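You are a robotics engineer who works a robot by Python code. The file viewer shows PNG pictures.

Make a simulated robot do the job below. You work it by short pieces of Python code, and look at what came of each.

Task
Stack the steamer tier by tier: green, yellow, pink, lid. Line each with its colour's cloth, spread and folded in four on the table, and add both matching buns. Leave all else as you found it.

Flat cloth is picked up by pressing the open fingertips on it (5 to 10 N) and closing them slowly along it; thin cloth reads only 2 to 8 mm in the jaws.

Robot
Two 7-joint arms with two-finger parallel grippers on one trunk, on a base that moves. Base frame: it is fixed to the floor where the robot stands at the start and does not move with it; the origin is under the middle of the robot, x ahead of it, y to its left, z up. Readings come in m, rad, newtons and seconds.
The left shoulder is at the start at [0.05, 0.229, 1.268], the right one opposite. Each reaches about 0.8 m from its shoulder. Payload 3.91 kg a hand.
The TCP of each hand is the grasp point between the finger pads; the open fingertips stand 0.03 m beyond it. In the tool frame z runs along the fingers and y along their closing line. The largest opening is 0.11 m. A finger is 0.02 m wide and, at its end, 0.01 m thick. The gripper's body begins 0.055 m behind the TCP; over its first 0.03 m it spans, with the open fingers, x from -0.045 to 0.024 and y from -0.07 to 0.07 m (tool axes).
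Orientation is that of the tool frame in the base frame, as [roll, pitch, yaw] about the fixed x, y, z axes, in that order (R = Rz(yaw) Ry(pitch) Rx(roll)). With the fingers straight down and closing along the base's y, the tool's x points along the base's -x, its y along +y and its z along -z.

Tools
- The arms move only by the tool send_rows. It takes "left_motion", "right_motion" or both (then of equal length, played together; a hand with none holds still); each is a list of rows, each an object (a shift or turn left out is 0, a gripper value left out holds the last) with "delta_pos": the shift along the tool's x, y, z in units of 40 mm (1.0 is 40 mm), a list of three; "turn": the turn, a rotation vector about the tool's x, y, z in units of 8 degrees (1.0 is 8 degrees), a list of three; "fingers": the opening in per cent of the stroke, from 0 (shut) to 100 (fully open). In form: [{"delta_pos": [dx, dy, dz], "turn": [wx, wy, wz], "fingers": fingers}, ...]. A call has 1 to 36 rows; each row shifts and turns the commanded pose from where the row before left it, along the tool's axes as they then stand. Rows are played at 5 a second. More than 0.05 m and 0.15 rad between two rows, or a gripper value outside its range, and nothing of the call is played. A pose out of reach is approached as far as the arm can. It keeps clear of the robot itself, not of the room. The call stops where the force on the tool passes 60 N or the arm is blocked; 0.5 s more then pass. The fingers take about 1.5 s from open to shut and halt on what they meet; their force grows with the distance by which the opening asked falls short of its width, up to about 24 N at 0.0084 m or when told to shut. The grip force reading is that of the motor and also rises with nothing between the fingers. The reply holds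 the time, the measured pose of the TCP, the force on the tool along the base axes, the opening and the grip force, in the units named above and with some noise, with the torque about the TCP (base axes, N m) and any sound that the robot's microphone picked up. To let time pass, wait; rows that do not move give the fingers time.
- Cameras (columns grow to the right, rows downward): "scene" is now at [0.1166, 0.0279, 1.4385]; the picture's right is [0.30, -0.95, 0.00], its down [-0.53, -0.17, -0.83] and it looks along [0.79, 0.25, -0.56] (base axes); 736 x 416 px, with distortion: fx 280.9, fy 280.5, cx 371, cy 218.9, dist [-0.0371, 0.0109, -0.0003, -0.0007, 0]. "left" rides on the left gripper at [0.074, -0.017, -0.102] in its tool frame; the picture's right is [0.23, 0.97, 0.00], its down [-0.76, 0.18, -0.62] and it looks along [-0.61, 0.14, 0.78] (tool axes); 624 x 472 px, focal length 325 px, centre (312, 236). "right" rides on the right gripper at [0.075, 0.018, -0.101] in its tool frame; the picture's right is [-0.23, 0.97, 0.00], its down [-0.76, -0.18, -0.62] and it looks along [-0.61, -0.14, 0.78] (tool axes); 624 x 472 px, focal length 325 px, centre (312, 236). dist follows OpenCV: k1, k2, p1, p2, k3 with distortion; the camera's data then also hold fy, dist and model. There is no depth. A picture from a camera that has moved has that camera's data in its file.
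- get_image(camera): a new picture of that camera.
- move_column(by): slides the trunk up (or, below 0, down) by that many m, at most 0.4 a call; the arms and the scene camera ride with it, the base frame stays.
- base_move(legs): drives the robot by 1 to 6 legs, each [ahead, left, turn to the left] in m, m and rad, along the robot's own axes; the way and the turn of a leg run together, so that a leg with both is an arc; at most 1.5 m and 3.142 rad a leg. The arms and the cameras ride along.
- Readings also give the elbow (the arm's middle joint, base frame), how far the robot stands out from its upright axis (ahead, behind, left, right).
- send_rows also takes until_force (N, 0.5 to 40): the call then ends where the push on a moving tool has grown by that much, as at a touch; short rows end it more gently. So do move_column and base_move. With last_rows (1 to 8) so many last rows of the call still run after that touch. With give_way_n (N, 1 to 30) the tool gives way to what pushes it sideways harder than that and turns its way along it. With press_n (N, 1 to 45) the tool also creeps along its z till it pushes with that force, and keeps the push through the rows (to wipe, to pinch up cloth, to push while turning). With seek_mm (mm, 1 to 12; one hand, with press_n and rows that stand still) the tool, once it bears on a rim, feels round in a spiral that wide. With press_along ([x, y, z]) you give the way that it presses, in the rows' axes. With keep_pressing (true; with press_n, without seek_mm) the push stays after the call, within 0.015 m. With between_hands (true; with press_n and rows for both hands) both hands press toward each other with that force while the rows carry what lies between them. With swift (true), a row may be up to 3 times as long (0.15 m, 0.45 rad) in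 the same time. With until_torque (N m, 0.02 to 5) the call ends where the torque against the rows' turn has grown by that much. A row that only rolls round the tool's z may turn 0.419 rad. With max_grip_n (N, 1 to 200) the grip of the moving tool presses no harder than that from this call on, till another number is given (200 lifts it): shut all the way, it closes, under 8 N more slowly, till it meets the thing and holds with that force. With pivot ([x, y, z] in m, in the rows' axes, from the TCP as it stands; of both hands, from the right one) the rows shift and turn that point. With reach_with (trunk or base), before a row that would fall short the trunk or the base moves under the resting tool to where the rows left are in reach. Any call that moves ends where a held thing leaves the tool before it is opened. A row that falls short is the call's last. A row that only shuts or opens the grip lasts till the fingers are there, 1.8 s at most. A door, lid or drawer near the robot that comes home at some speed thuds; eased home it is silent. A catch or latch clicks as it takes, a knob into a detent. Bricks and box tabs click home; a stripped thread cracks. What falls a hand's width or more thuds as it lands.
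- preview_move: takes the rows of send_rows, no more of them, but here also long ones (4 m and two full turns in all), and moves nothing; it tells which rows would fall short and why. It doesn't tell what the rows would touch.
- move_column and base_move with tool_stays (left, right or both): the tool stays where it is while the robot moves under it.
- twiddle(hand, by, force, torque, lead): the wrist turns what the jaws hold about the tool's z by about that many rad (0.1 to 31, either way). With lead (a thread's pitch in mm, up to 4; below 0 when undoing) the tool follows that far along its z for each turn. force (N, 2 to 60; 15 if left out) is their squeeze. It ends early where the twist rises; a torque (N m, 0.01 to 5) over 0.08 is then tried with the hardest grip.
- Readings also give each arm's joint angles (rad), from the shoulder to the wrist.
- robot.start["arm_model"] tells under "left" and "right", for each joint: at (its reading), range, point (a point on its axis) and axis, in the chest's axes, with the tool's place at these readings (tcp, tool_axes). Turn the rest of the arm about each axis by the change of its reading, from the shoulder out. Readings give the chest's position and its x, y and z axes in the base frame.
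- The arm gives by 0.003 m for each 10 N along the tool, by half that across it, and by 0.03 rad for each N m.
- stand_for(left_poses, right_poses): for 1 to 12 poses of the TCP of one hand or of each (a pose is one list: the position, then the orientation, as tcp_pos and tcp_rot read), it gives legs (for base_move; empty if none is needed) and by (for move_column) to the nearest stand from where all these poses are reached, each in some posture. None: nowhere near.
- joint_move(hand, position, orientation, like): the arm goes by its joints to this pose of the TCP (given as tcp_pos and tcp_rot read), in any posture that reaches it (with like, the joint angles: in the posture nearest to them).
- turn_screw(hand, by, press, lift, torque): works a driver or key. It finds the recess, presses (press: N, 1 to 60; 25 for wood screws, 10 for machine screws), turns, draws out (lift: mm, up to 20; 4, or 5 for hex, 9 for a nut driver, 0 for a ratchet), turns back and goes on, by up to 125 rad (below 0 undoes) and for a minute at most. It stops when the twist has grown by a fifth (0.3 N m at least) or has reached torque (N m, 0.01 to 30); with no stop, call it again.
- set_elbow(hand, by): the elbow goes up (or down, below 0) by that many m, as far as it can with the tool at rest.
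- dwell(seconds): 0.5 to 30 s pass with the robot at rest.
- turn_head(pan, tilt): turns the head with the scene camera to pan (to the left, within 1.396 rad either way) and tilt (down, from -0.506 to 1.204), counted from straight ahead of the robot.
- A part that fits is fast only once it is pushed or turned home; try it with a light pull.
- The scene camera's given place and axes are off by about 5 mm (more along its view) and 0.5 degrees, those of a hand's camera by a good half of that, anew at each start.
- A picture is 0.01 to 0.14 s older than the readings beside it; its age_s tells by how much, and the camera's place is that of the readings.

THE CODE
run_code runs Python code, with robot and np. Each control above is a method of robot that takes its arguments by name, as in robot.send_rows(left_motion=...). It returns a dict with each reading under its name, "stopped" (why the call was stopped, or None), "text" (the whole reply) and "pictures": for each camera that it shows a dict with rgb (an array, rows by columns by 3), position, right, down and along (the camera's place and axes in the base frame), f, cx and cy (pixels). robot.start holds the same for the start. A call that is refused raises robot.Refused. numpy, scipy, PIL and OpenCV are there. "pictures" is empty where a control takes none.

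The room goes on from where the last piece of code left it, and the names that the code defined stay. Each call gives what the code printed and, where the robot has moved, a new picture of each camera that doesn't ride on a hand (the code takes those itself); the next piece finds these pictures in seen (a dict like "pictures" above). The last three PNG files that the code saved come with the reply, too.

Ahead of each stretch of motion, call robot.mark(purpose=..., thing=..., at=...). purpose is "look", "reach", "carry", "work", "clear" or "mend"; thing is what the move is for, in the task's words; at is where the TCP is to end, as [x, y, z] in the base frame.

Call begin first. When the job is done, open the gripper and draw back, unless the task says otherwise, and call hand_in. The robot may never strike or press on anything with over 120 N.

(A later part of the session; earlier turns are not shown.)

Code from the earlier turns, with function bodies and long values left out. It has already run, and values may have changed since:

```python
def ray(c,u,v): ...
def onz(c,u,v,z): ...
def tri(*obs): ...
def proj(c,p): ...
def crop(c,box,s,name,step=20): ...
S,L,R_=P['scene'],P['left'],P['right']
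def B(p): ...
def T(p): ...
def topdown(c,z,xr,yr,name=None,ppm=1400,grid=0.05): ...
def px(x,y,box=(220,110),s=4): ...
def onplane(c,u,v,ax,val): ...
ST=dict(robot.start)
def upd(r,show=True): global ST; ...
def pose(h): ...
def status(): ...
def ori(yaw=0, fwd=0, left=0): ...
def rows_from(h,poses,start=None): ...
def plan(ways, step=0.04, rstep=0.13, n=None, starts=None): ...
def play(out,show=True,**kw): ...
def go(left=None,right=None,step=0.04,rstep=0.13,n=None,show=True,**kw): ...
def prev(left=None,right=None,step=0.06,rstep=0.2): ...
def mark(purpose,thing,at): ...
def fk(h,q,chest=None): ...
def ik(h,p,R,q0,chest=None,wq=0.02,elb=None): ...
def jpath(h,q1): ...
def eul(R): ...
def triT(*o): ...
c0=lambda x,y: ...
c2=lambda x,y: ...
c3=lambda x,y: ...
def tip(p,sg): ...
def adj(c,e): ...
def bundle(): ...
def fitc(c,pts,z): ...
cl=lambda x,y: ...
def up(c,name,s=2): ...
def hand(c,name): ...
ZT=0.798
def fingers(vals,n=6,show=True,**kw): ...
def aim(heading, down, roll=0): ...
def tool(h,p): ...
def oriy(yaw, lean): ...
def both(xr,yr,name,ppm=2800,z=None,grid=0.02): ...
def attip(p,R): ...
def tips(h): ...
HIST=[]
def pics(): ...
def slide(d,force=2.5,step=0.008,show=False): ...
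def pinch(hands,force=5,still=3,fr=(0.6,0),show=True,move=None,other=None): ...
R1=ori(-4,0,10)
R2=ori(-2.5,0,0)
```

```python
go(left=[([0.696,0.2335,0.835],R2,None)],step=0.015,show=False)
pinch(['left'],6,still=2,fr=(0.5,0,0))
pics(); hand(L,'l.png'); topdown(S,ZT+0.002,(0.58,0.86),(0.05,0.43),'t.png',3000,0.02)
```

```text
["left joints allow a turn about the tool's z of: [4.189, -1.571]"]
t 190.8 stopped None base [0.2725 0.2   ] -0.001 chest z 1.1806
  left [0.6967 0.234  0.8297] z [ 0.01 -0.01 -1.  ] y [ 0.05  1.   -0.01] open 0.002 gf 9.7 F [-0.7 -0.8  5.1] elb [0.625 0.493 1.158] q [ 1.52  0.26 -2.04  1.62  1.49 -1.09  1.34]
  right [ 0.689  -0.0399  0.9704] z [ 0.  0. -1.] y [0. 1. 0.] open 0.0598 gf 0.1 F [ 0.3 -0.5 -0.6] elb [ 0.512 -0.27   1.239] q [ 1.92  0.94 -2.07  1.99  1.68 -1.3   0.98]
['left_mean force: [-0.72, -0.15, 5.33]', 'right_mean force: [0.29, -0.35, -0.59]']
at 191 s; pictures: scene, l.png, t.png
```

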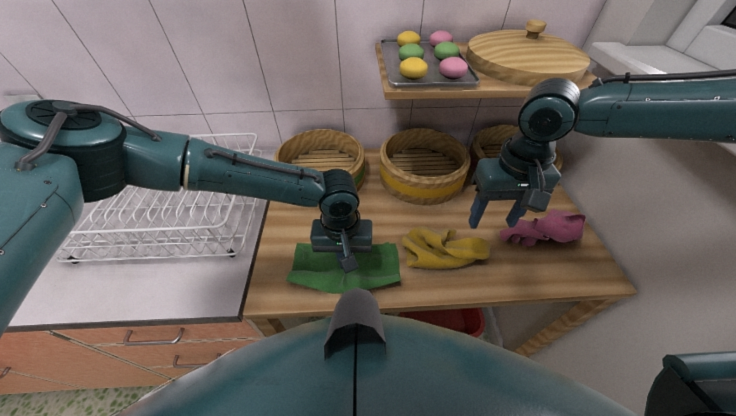

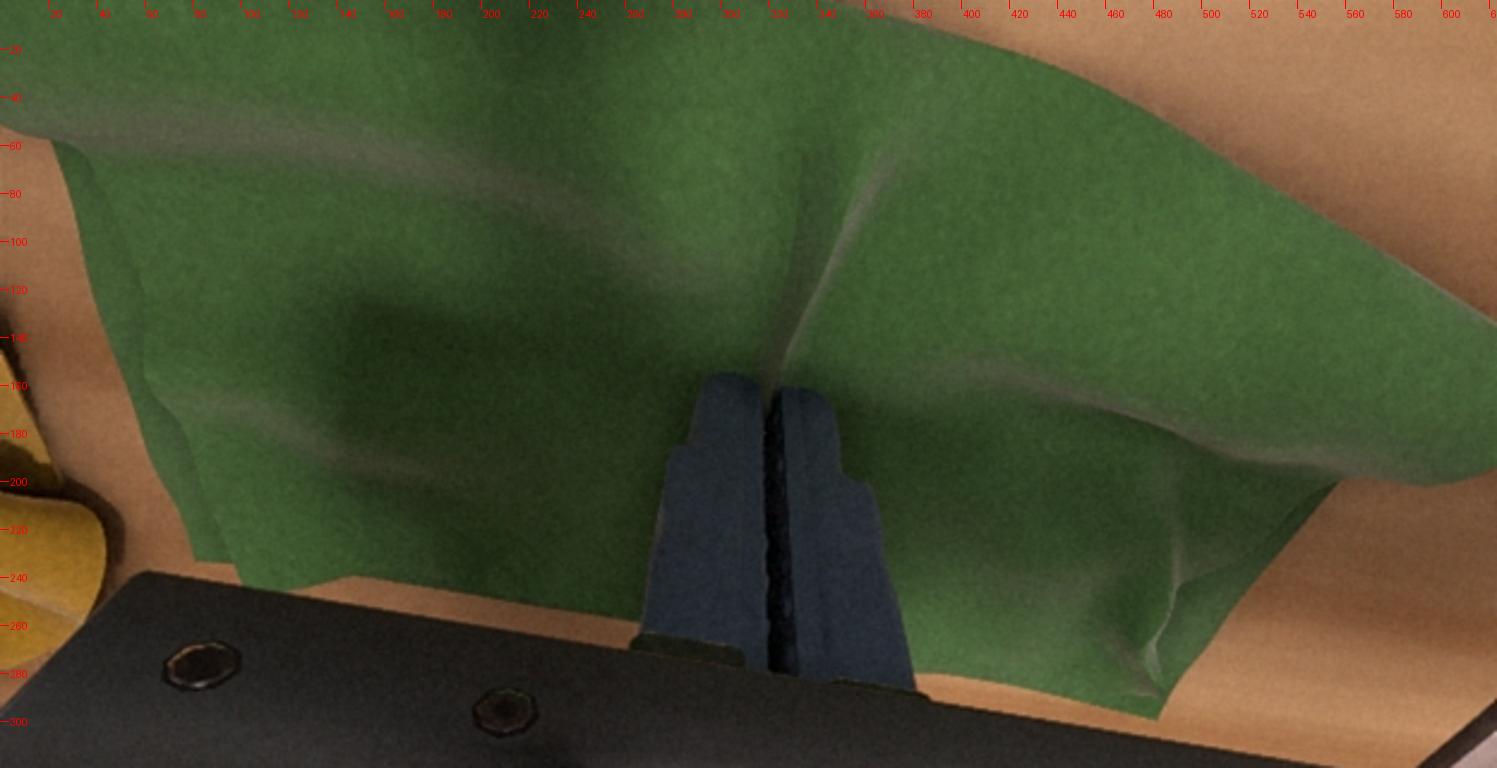

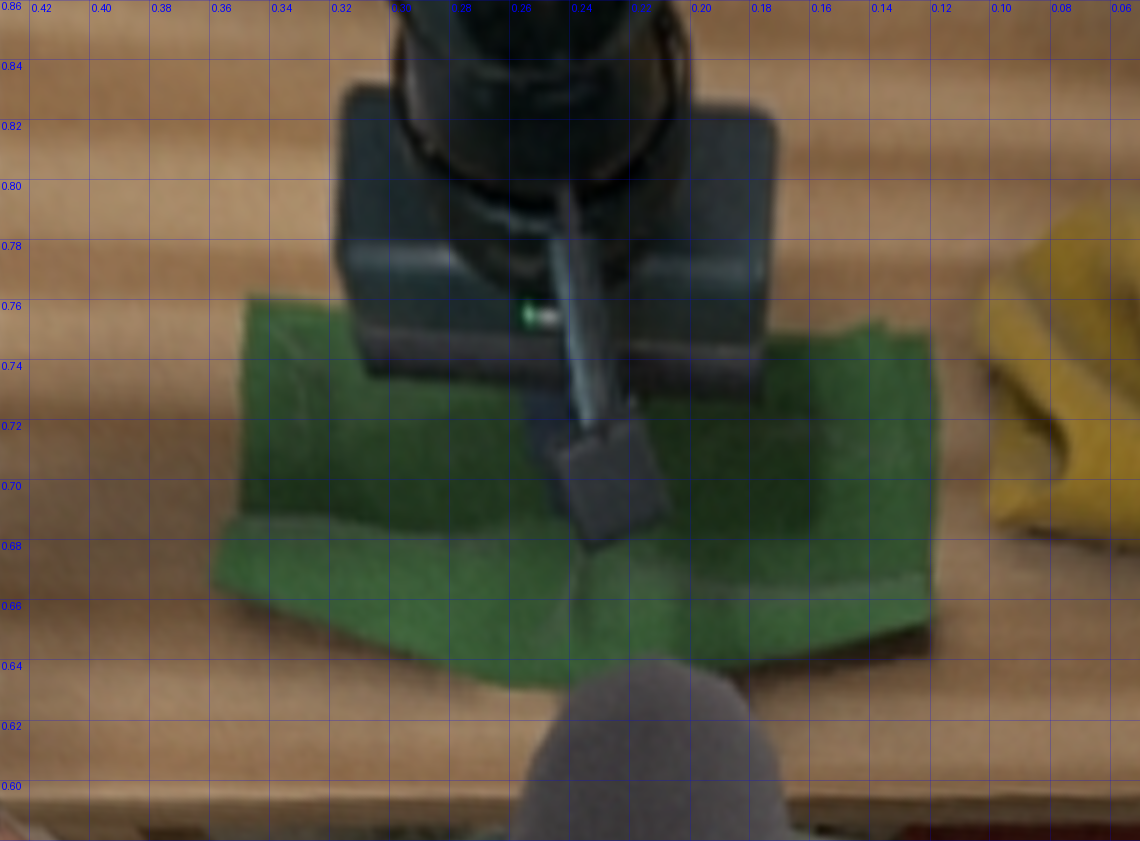

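```python
mark('work','green cloth',[0.696,0.234,0.94])
go(left=[([0.696,0.234,0.862],R2,None)],step=0.015)
pics(); hand(L,'l.png'); crop(S,(260,210,420,310),8,'s.png'); crop(R_,(440,0,624,200),6,'r.png')
```

```text
["left joints allow a turn about the tool's z of: [4.189, -1.571]"]
t 192.0 stopped None base [0.2725 0.2   ] -0.001 chest z 1.1806
  left [0.6952 0.234  0.8593] z [-0.  0. -1.] y [0.04 1.   0.  ] open 0.002 gf 8.7 F [-0.2 -0.2 -0.5] elb [0.625 0.497 1.174] q [ 1.58  0.28 -2.    1.66  1.54 -1.15  1.34]
  right [ 0.6893 -0.0399  0.9704] z [ 0.  0. -1.] y [0. 1. 0.] open 0.0598 gf 0.1 F [ 0.3 -0.5 -0.5] elb [ 0.512 -0.27   1.239] q [ 1.92  0.94 -2.07  1.99  1.68 -1.3   0.98]
at 192 s; pictures: scene, l.png, s.png, r.png
```

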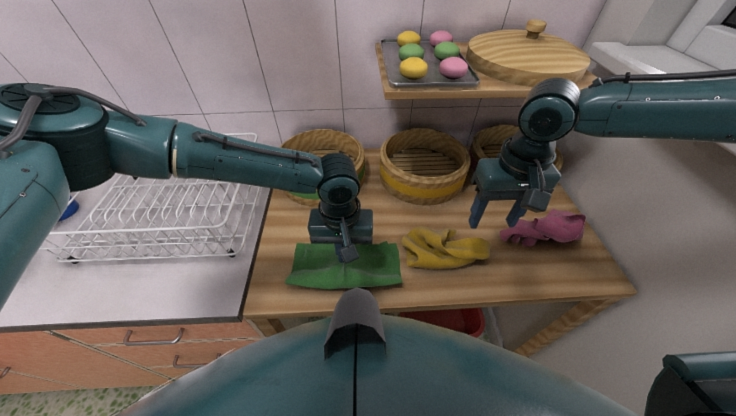

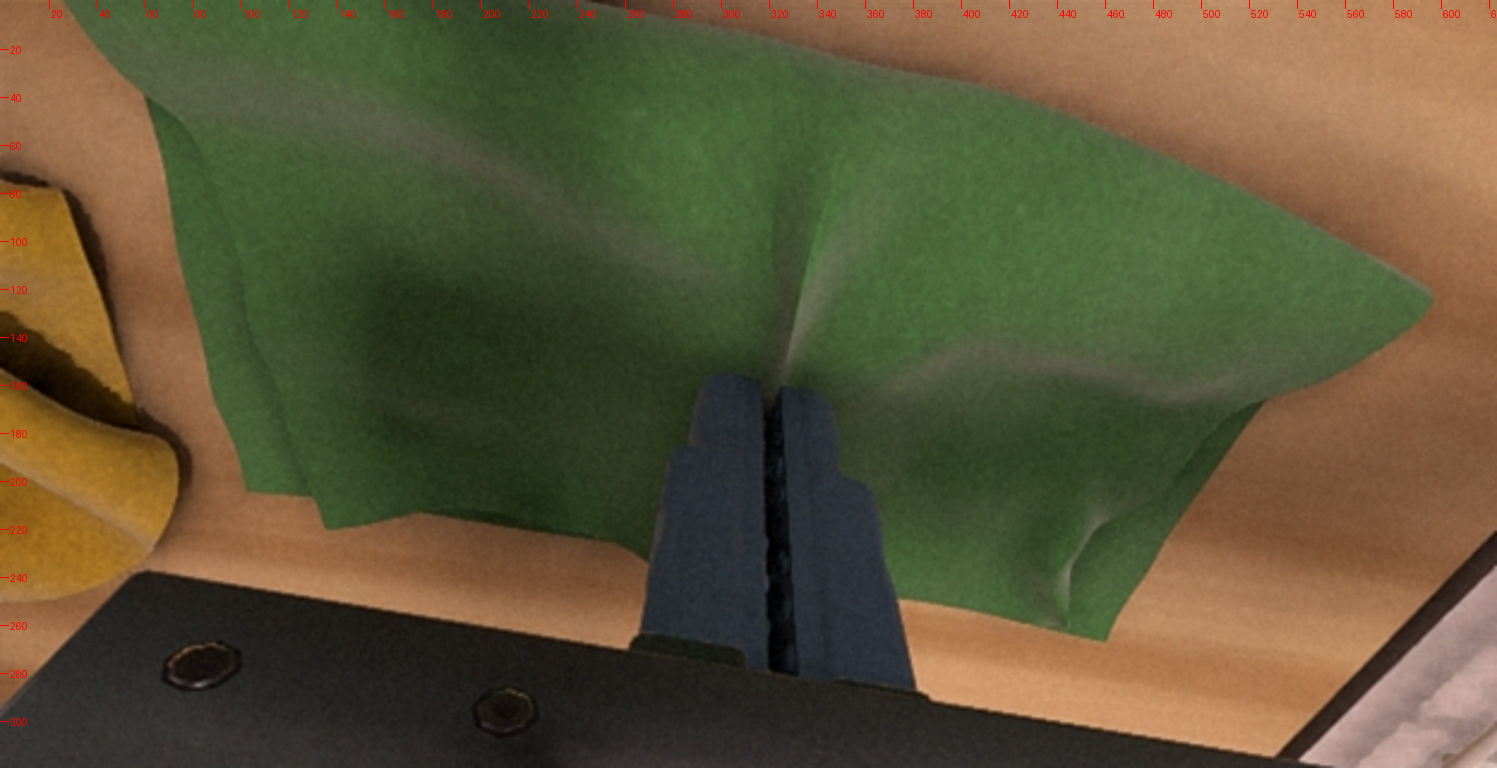

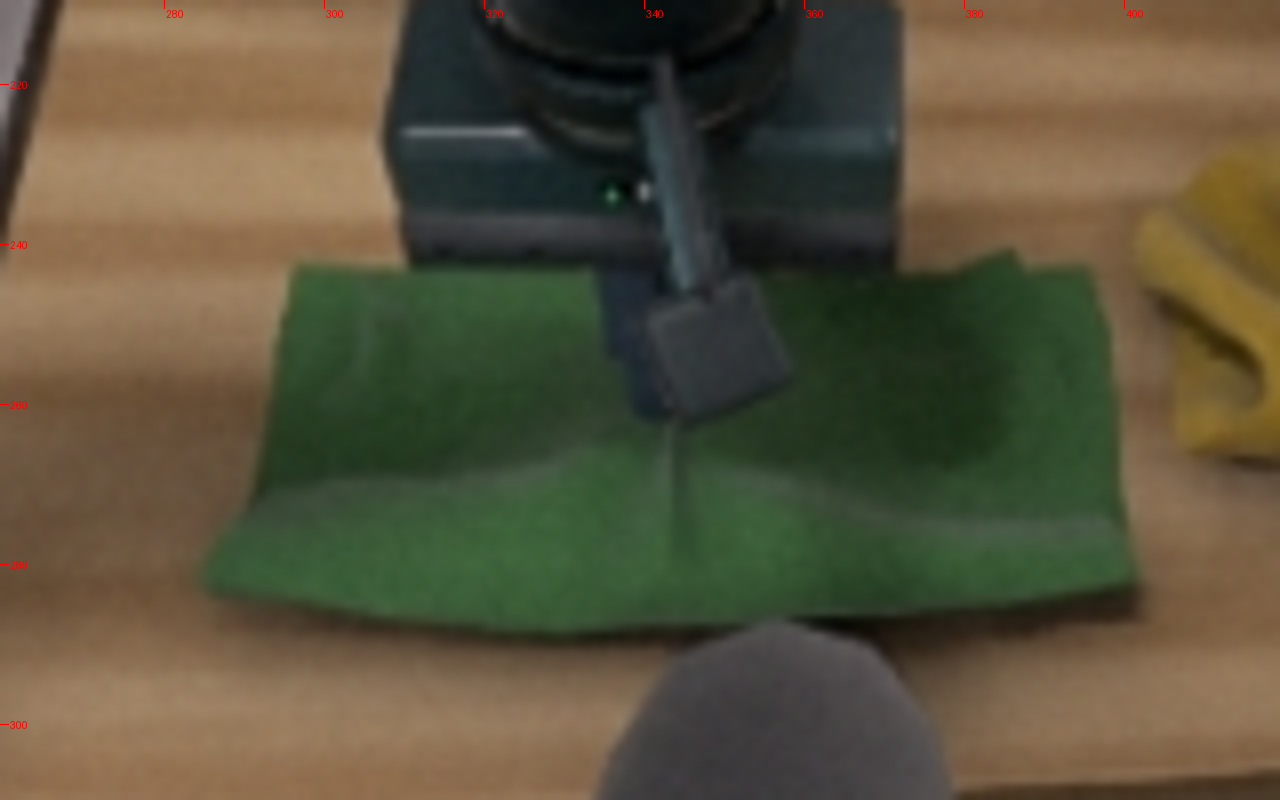

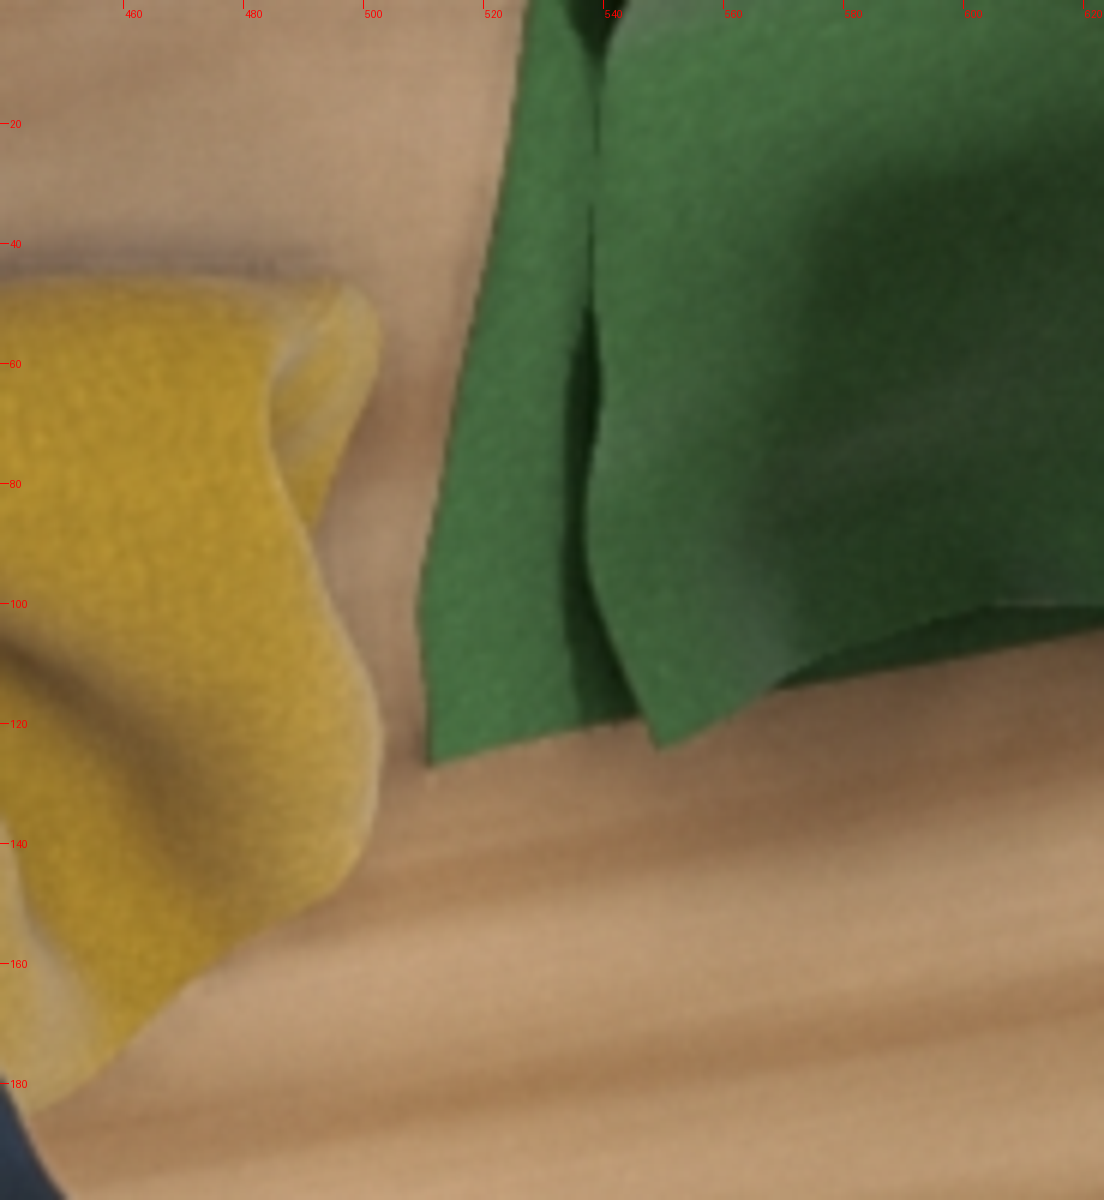

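```python
mark('mend','green cloth',[0.696,0.234,0.83])
go(left=[([0.696,0.234,0.832],R2,None)],step=0.015,show=False)
def slowf(hs,to,force,still=1,d=0.005,show=True,**kw):
    o=max(ST[h+'_opening'] for h in hs);n=int(np.ceil(abs(to-o)/d))
    rw={h+'_motion':[{'delta_pos':[0,0,0]}]*still+[{'delta_pos':[0.003*(-1)**i,0,0],'fingers':float((ST[h+'_opening']+(to-ST[h+'_opening'])*(i+1)/n)/0.11*100)} for i in range(n)] for h in hs}
    r=upd(robot.send_rows(**rw,press_n=force,**kw),show)
    print([l for l in r['text'].split('\n') if l.split(':')[0] not in robot.start and 'joints allow' not in l]);return r
slowf(['left'],0.105,3,d=0.012)
pics(); hand(L,'l.png'); crop(S,(260,210,420,310),8,'s.png'); crop(R_,(440,0,624,200),5,'r.png')
```

```text
["left joints allow a turn about the tool's z of: [4.189, -1.745]"]
t 197.2 stopped None base [0.2725 0.2   ] -0.001 chest z 1.1807
  left [0.6963 0.2337 0.8299] z [ 0. -0. -1.] y [ 0.05  1.   -0.  ] open 0.1046 gf 0.0 F [-0.1  0.7  2.8] elb [0.625 0.493 1.154] q [ 1.51  0.27 -2.02  1.61  1.48 -1.11  1.33]
  right [ 0.6891 -0.0398  0.9704] z [ 0.  0. -1.] y [0. 1. 0.] open 0.0598 gf 0.1 F [ 0.3 -0.5 -0.6] elb [ 0.512 -0.27   1.239] q [ 1.92  0.94 -2.07  1.99  1.68 -1.3   0.98]
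[]
at 197 s; pictures: scene, l.png, s.png, r.png
```

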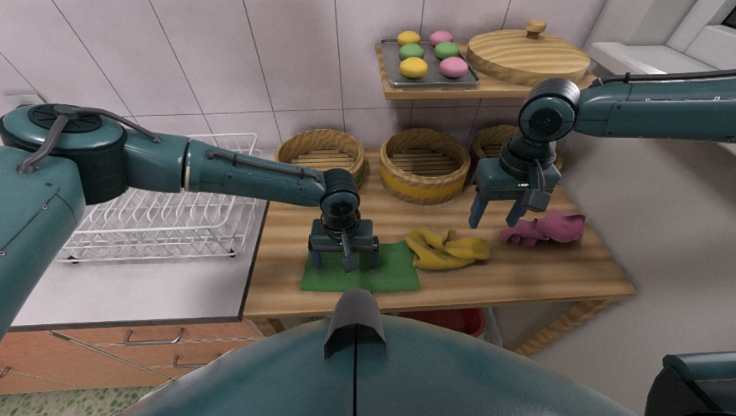

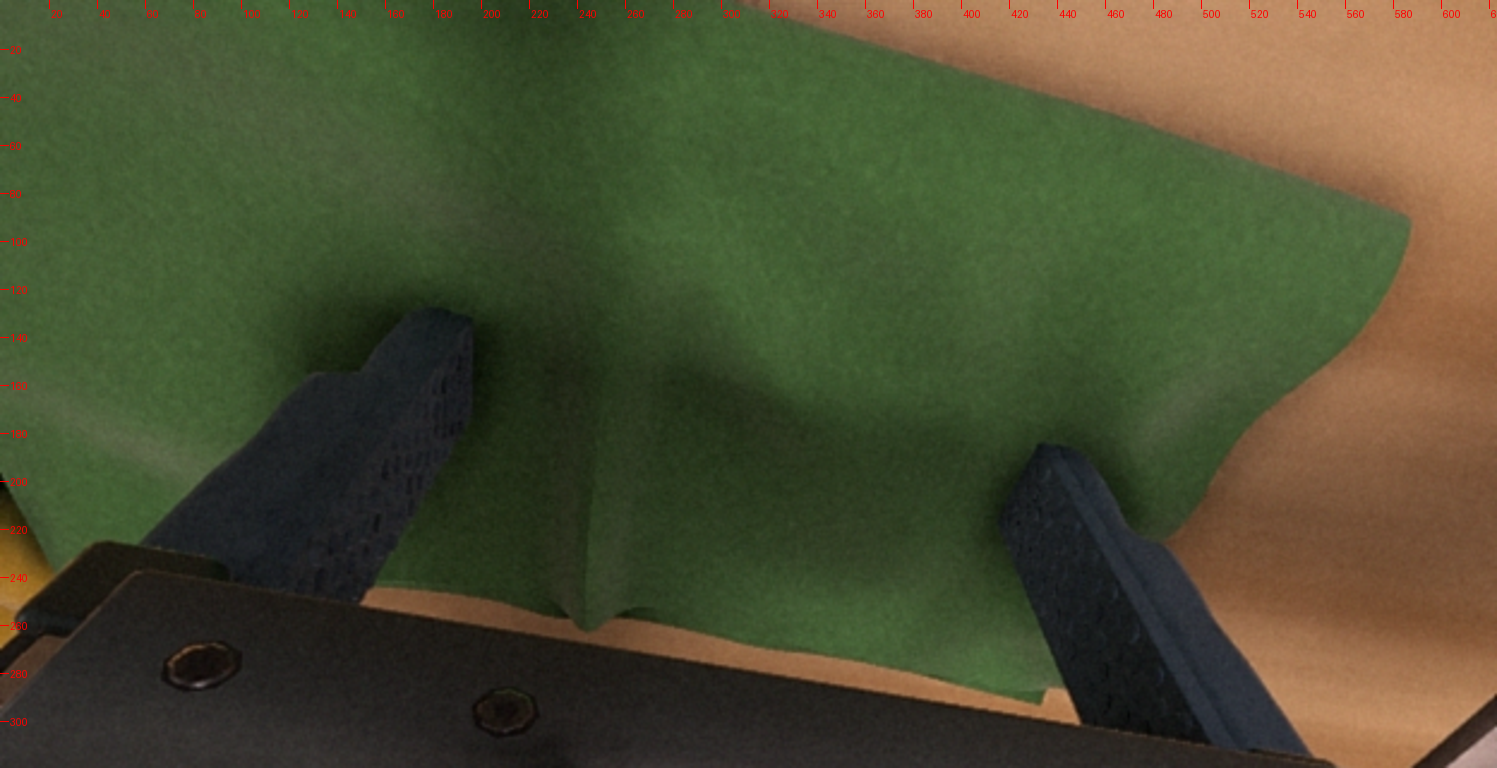

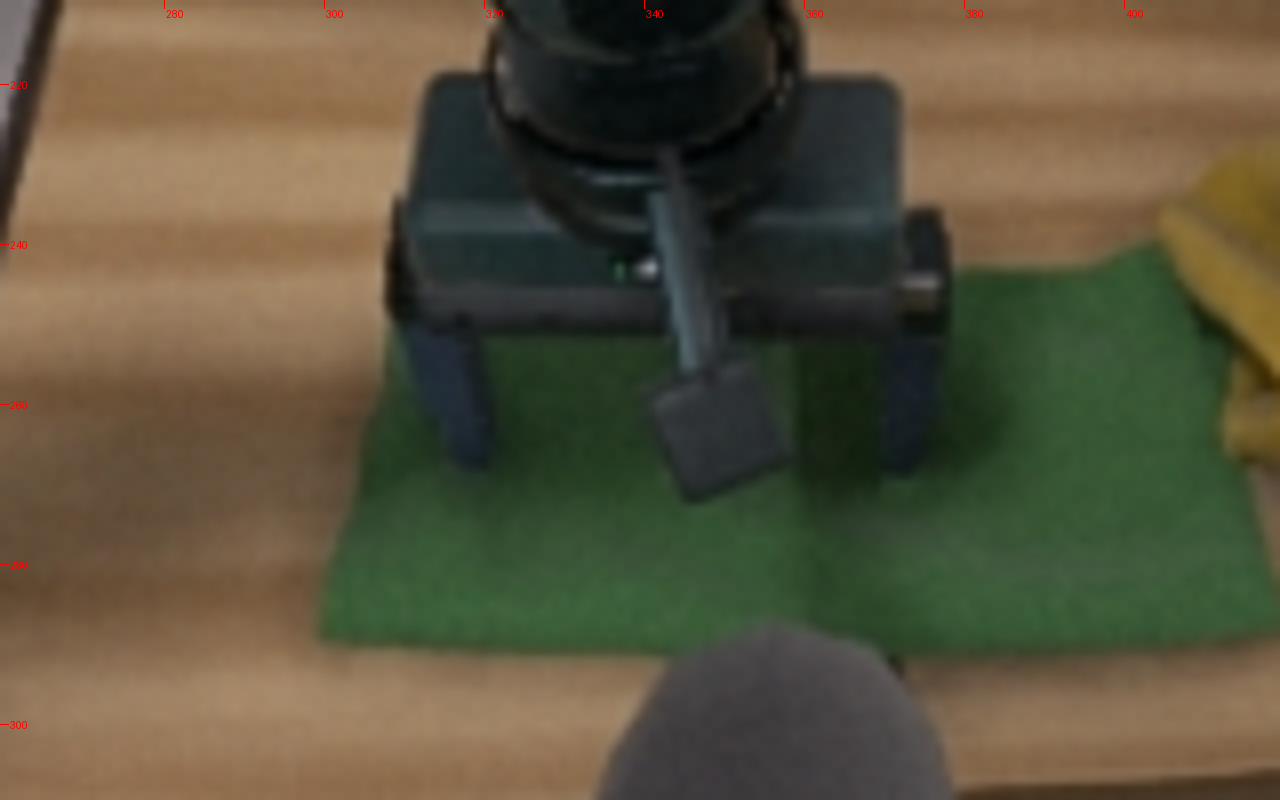

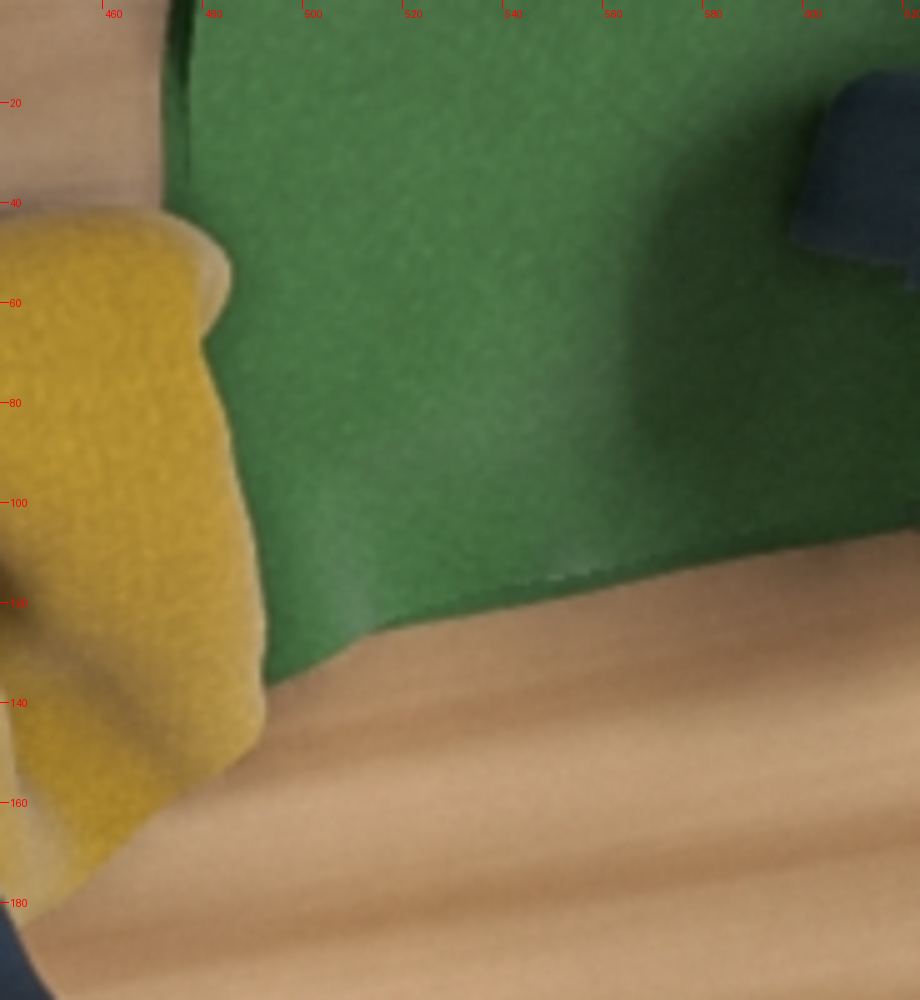

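```python
print({k:v for k,v in ST.items() if 'torque' in k})
for uv in [(299.5,289),(419.5,288)]: print(T(onz(S,*uv,ZT+0.002)).round(4))
print(T(onz(L,433,293,ZT+0.001)).round(4), T(onz(L,245,259,ZT+0.004)).round(4))
mark('work','green cloth',[0.70,0.201,0.83])
go(left=[([0.697,0.228,0.842],R2,None),([0.699,0.207,0.842],R2,None),([0.70,0.201,0.832],R2,None)],step=0.015,show=False)
r=slowf(['left'],0.05,10,still=3,d=0.004)
print({k:v for k,v in ST.items() if 'torque' in k})
pics(); hand(L,'l.png'); crop(S,(280,210,440,310),8,'s.png'); crop(R_,(440,0,624,200),5,'r.png')
```

```text
{}
[0.6432 0.3281 0.8   ]
[0.633  0.0819 0.8   ]
[0.7612 0.3213 0.799 ] [0.7506 0.2049 0.802 ]
["left joints allow a turn about the tool's z of: [4.189, -1.745]"]
t 205.0 stopped None base [0.2725 0.2   ] -0.001 chest z 1.1806
  left [0.7008 0.2    0.8294] z [-0.   -0.01 -1.  ] y [ 0.04  1.   -0.01] open 0.0498 gf 1.6 F [-0.2 -1.1  9.2] elb [0.628 0.465 1.144] q [ 1.48  0.18 -1.98  1.51  1.5  -1.14  1.33]
  right [ 0.6892 -0.0398  0.9701] z [ 0.  0. -1.] y [0. 1. 0.] open 0.0598 gf 0.1 F [-0.2 -0.4  0. ] elb [ 0.512 -0.27   1.239] q [ 1.92  0.94 -2.07  1.98  1.68 -1.3   0.98]
[]
{}
at 205 s; pictures: scene, l.png, s.png, r.png
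```

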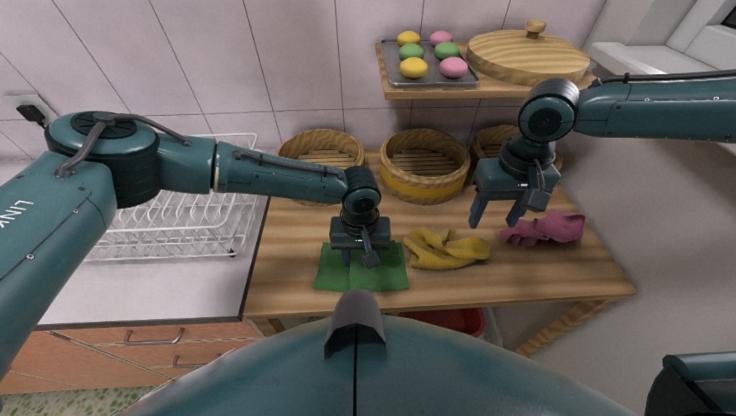

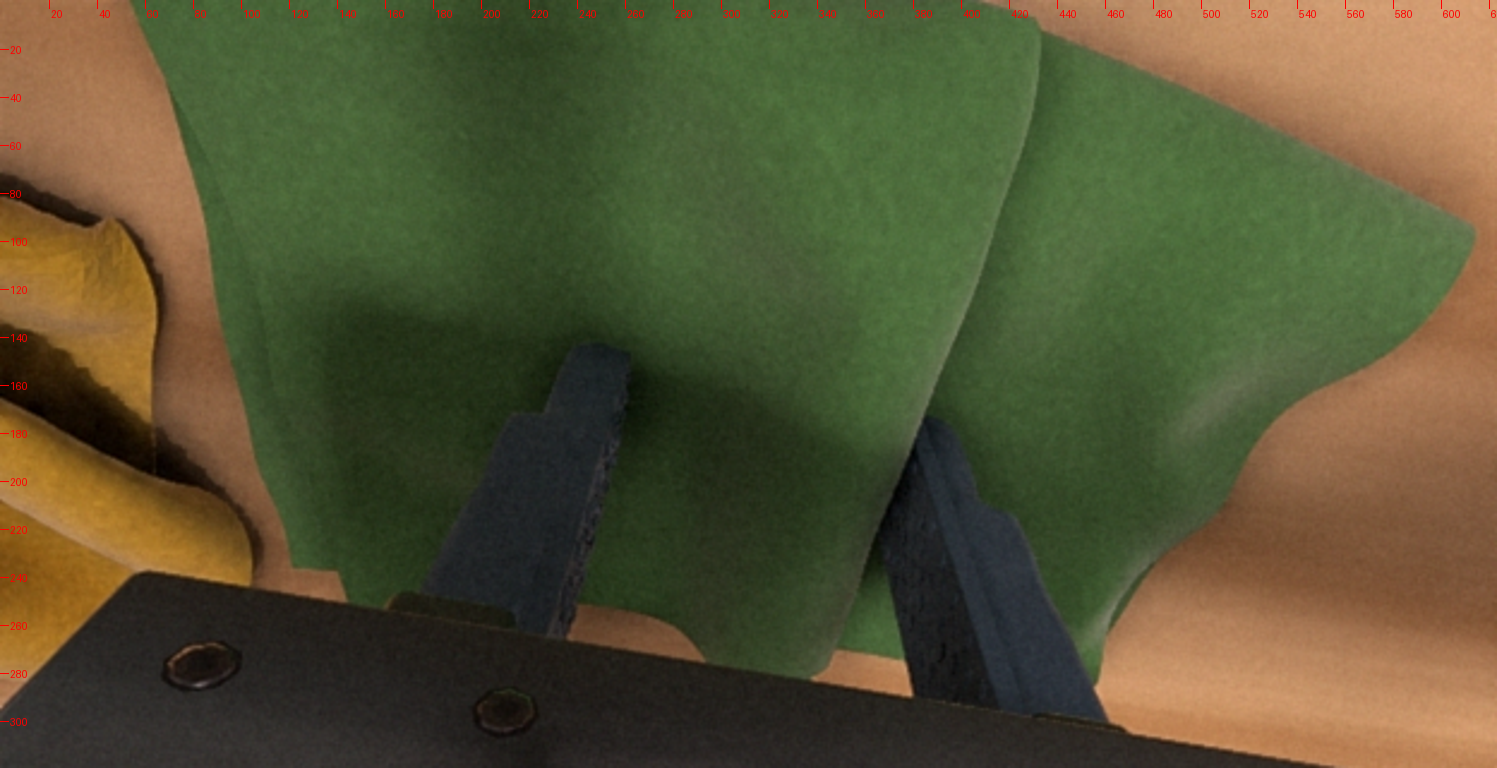

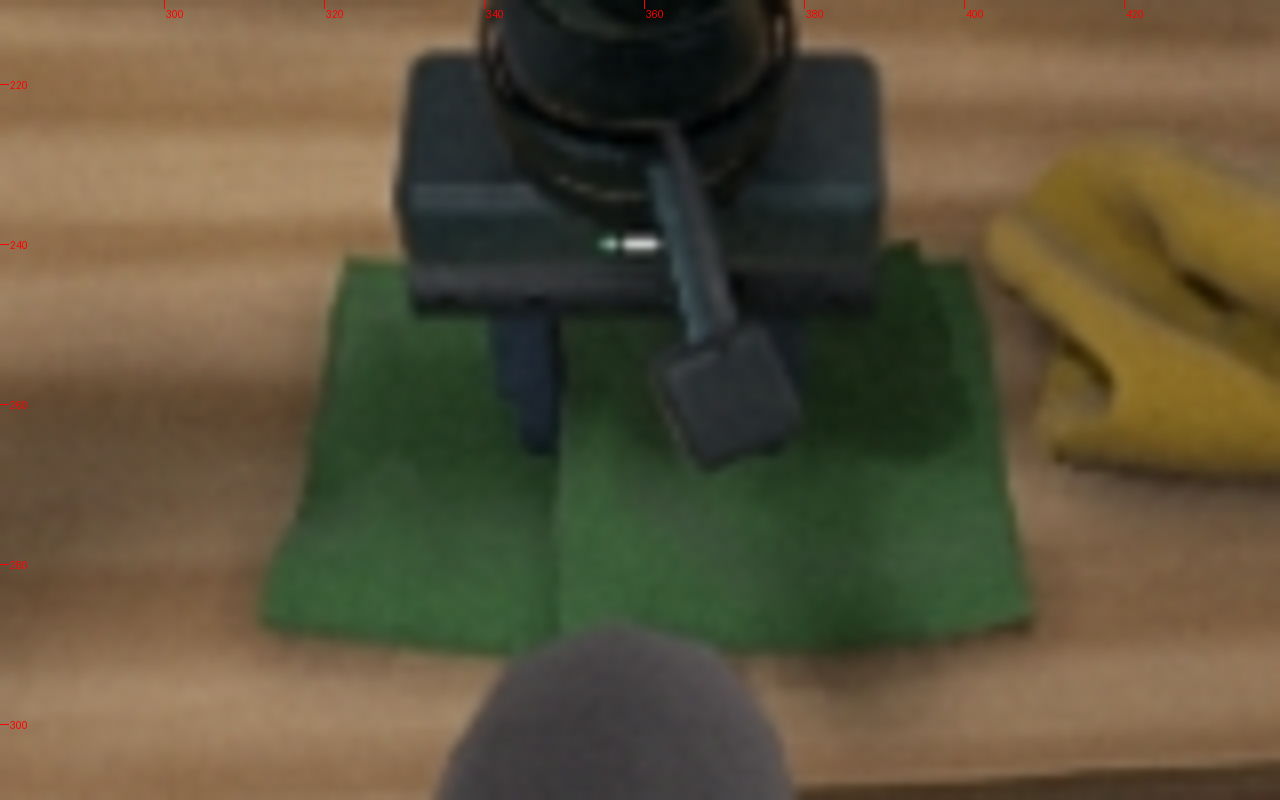

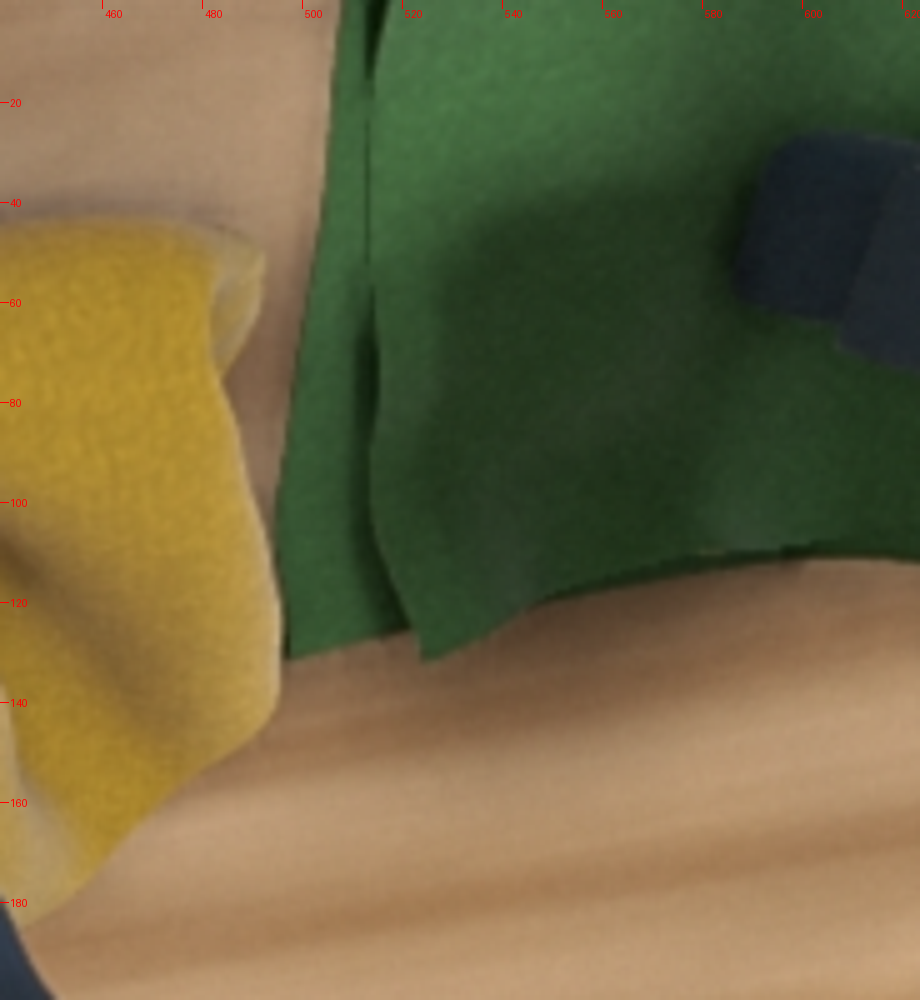

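```python
r=slowf(['left'],0.0,10,still=0,d=0.005)
print([k for k in ST])
pics(); hand(L,'l.png'); crop(S,(280,210,440,310),8,'s.png'); topdown(L,ZT+0.002,(0.58,0.86),(0.05,0.43),'t2.png',3000,0.02)
```

```text
t 209.0 stopped None base [0.2725 0.2   ] -0.001 chest z 1.1809
  left [0.7008 0.1992 0.8295] z [ 0. -0. -1.] y [ 0.04  1.   -0.  ] open 0.0088 gf 24.1 F [-0.3 -2.1 10.7] elb [0.628 0.463 1.144] q [ 1.48  0.17 -1.98  1.51  1.49 -1.14  1.34]
  right [ 0.689  -0.0398  0.9703] z [ 0.  0. -1.] y [0. 1. 0.] open 0.0598 gf 0.1 F [-0.  -0.2 -0.1] elb [ 0.512 -0.27   1.239] q [ 1.92  0.94 -2.07  1.98  1.68 -1.3   0.98]
[]
['stopped', 'text', 'clock', 'left_tcp_pos', 'left_tcp_rot', 'left_wrist_force', 'left_moment', 'left_opening', 'left_gripper_force', 'left_joint angles', 'left_elbow', 'right_tcp_pos', 'right_tcp_rot', 'right_wrist_force', 'right_moment', 'right_opening', 'right_gripper_force', 'right_joint angles', 'right_elbow', 'trunk travel left (down, up)', 'robot x, y, heading', 'stands out', 'chest position', 'chest axes', 'head pan, tilt', 'pictures', 'arm_model', 'right hand out of reach, approached as far as the arm can', "left joints allow a turn about the tool's z of", "right joints allow a turn about the tool's z of", 'stopped in row 6 (left hand)', 'left_mean force', 'right_mean force', 'stopped in row 10 (right hand)', 'stopped in row 4 (right hand)']
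at 209 s; pictures: scene, l.png, s.png, t2.png
```

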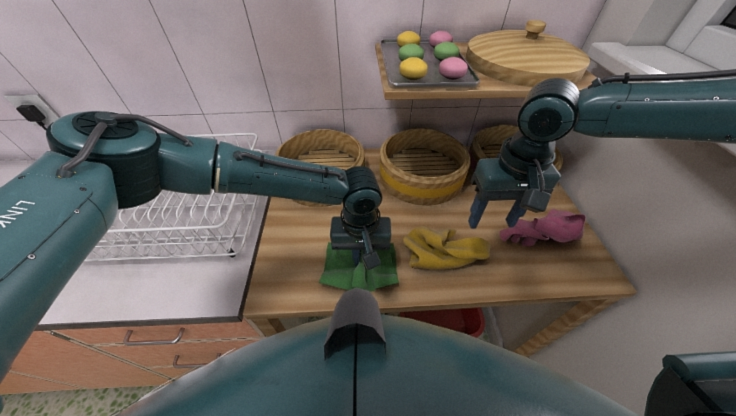

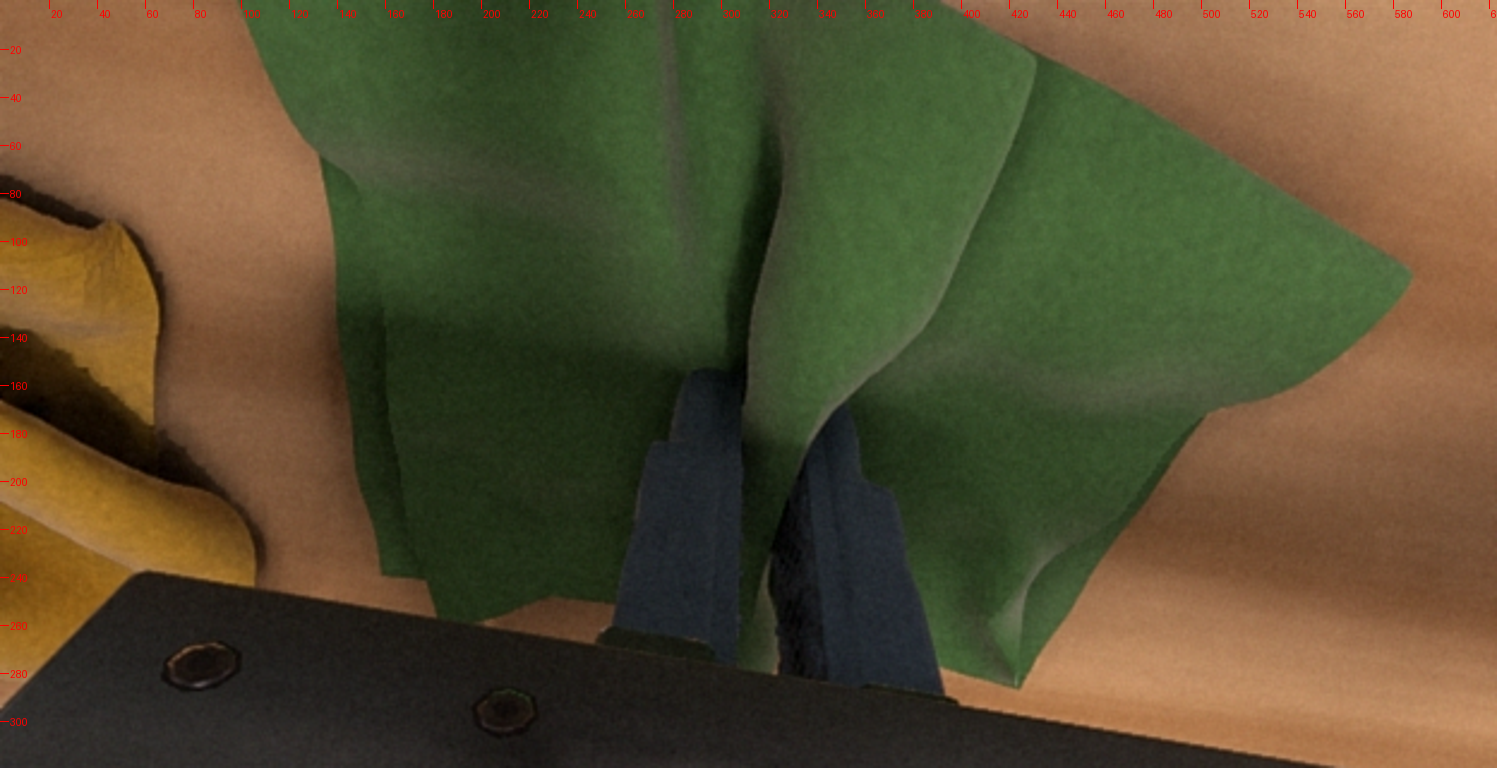

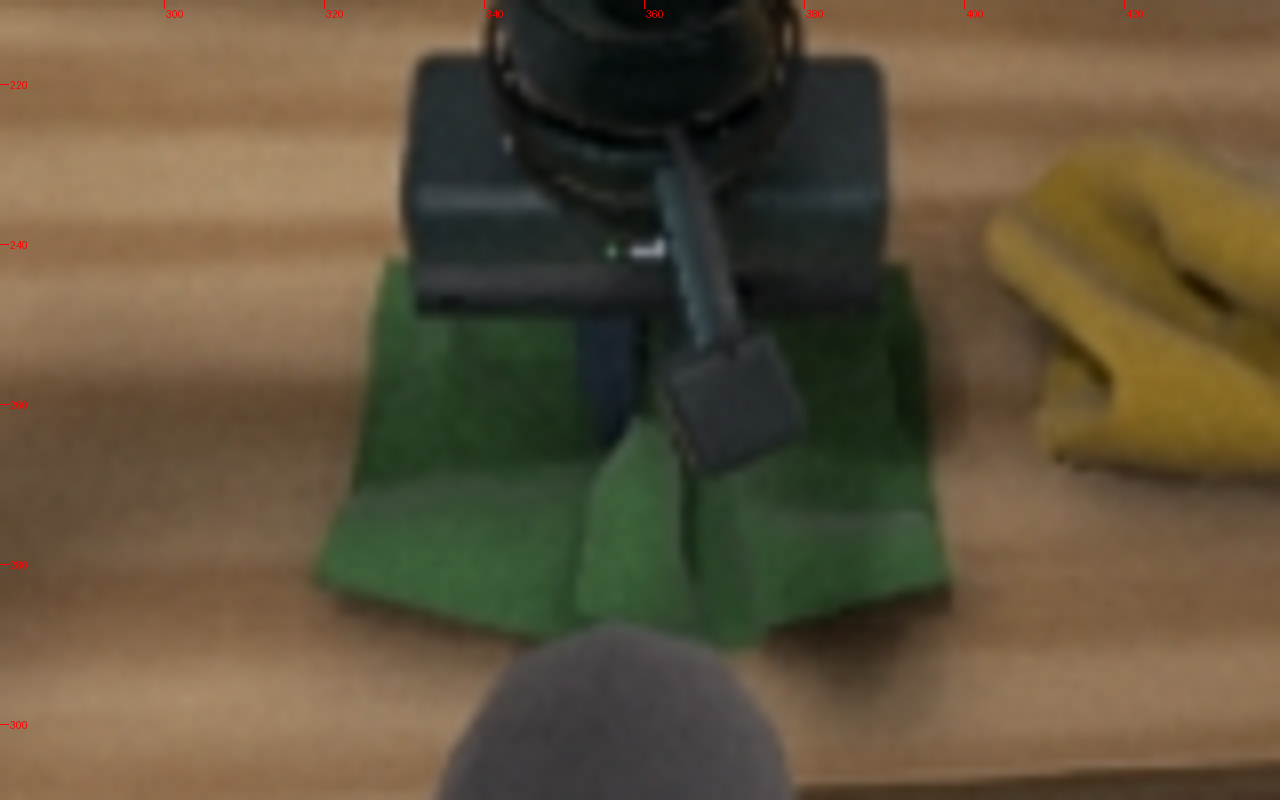

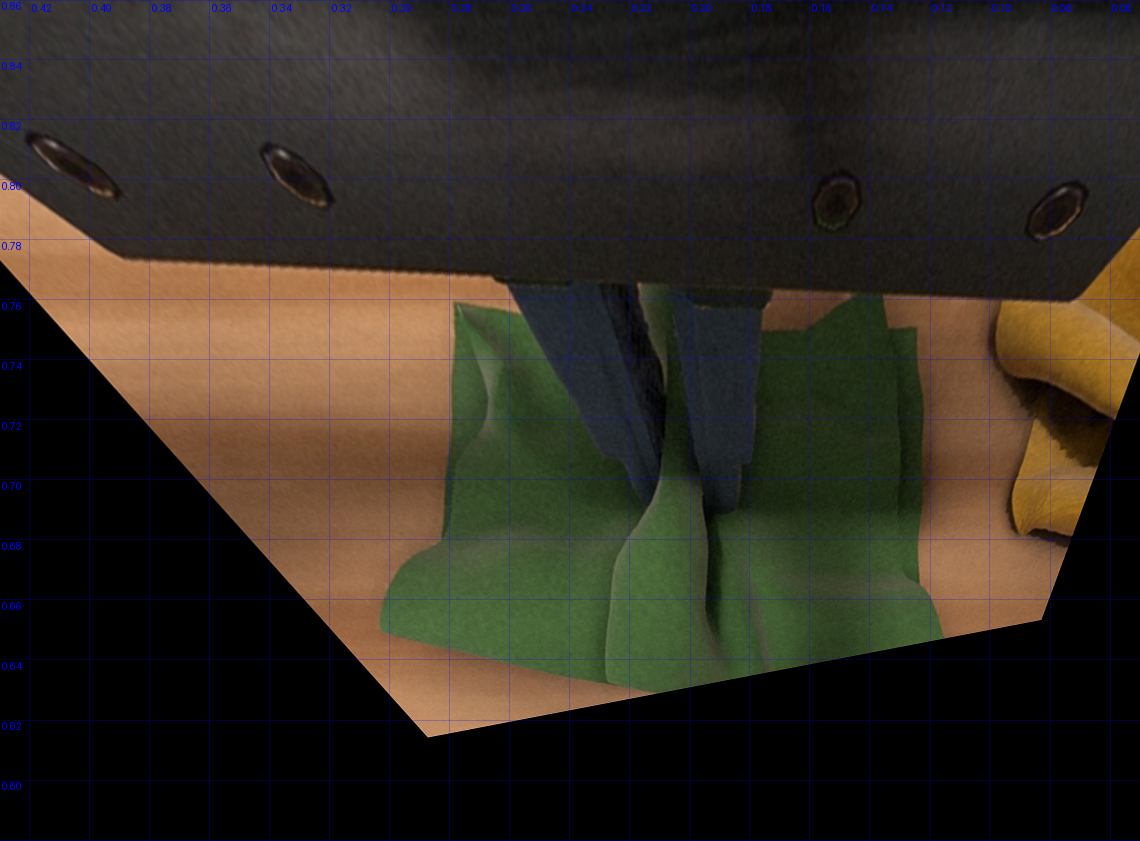

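```python
mark('work','green cloth',[0.70,0.30,0.84])
go(left=[([0.70,0.199,0.87],R2,None),([0.70,0.195,0.915],R2,None)],step=0.025)
pics(); hand(L,'l.png'); crop(S,(280,190,440,310),8,'s.png'); crop(R_,(440,0,624,200),5,'r.png')
```

```text
["left joints allow a turn about the tool's z of: [4.189, -1.92]"]
t 210.4 stopped None base [0.2725 0.2   ] -0.001 chest z 1.1806
  left [0.6997 0.197  0.9102] z [-0.01  0.   -1.  ] y [0.04 1.   0.  ] open 0.0039 gf 23.7 F [-0.2 -0.3 -0.5] elb [0.629 0.474 1.189] q [ 1.62  0.21 -1.88  1.61  1.62 -1.27  1.34]
  right [ 0.6896 -0.0398  0.97  ] z [ 0.  0. -1.] y [0. 1. 0.] open 0.0598 gf 0.0 F [ 0.1 -0.2 -0.3] elb [ 0.512 -0.27   1.239] q [ 1.92  0.94 -2.07  1.98  1.68 -1.3   0.98]
at 211 s; pictures: scene, l.png, s.png, r.png
```

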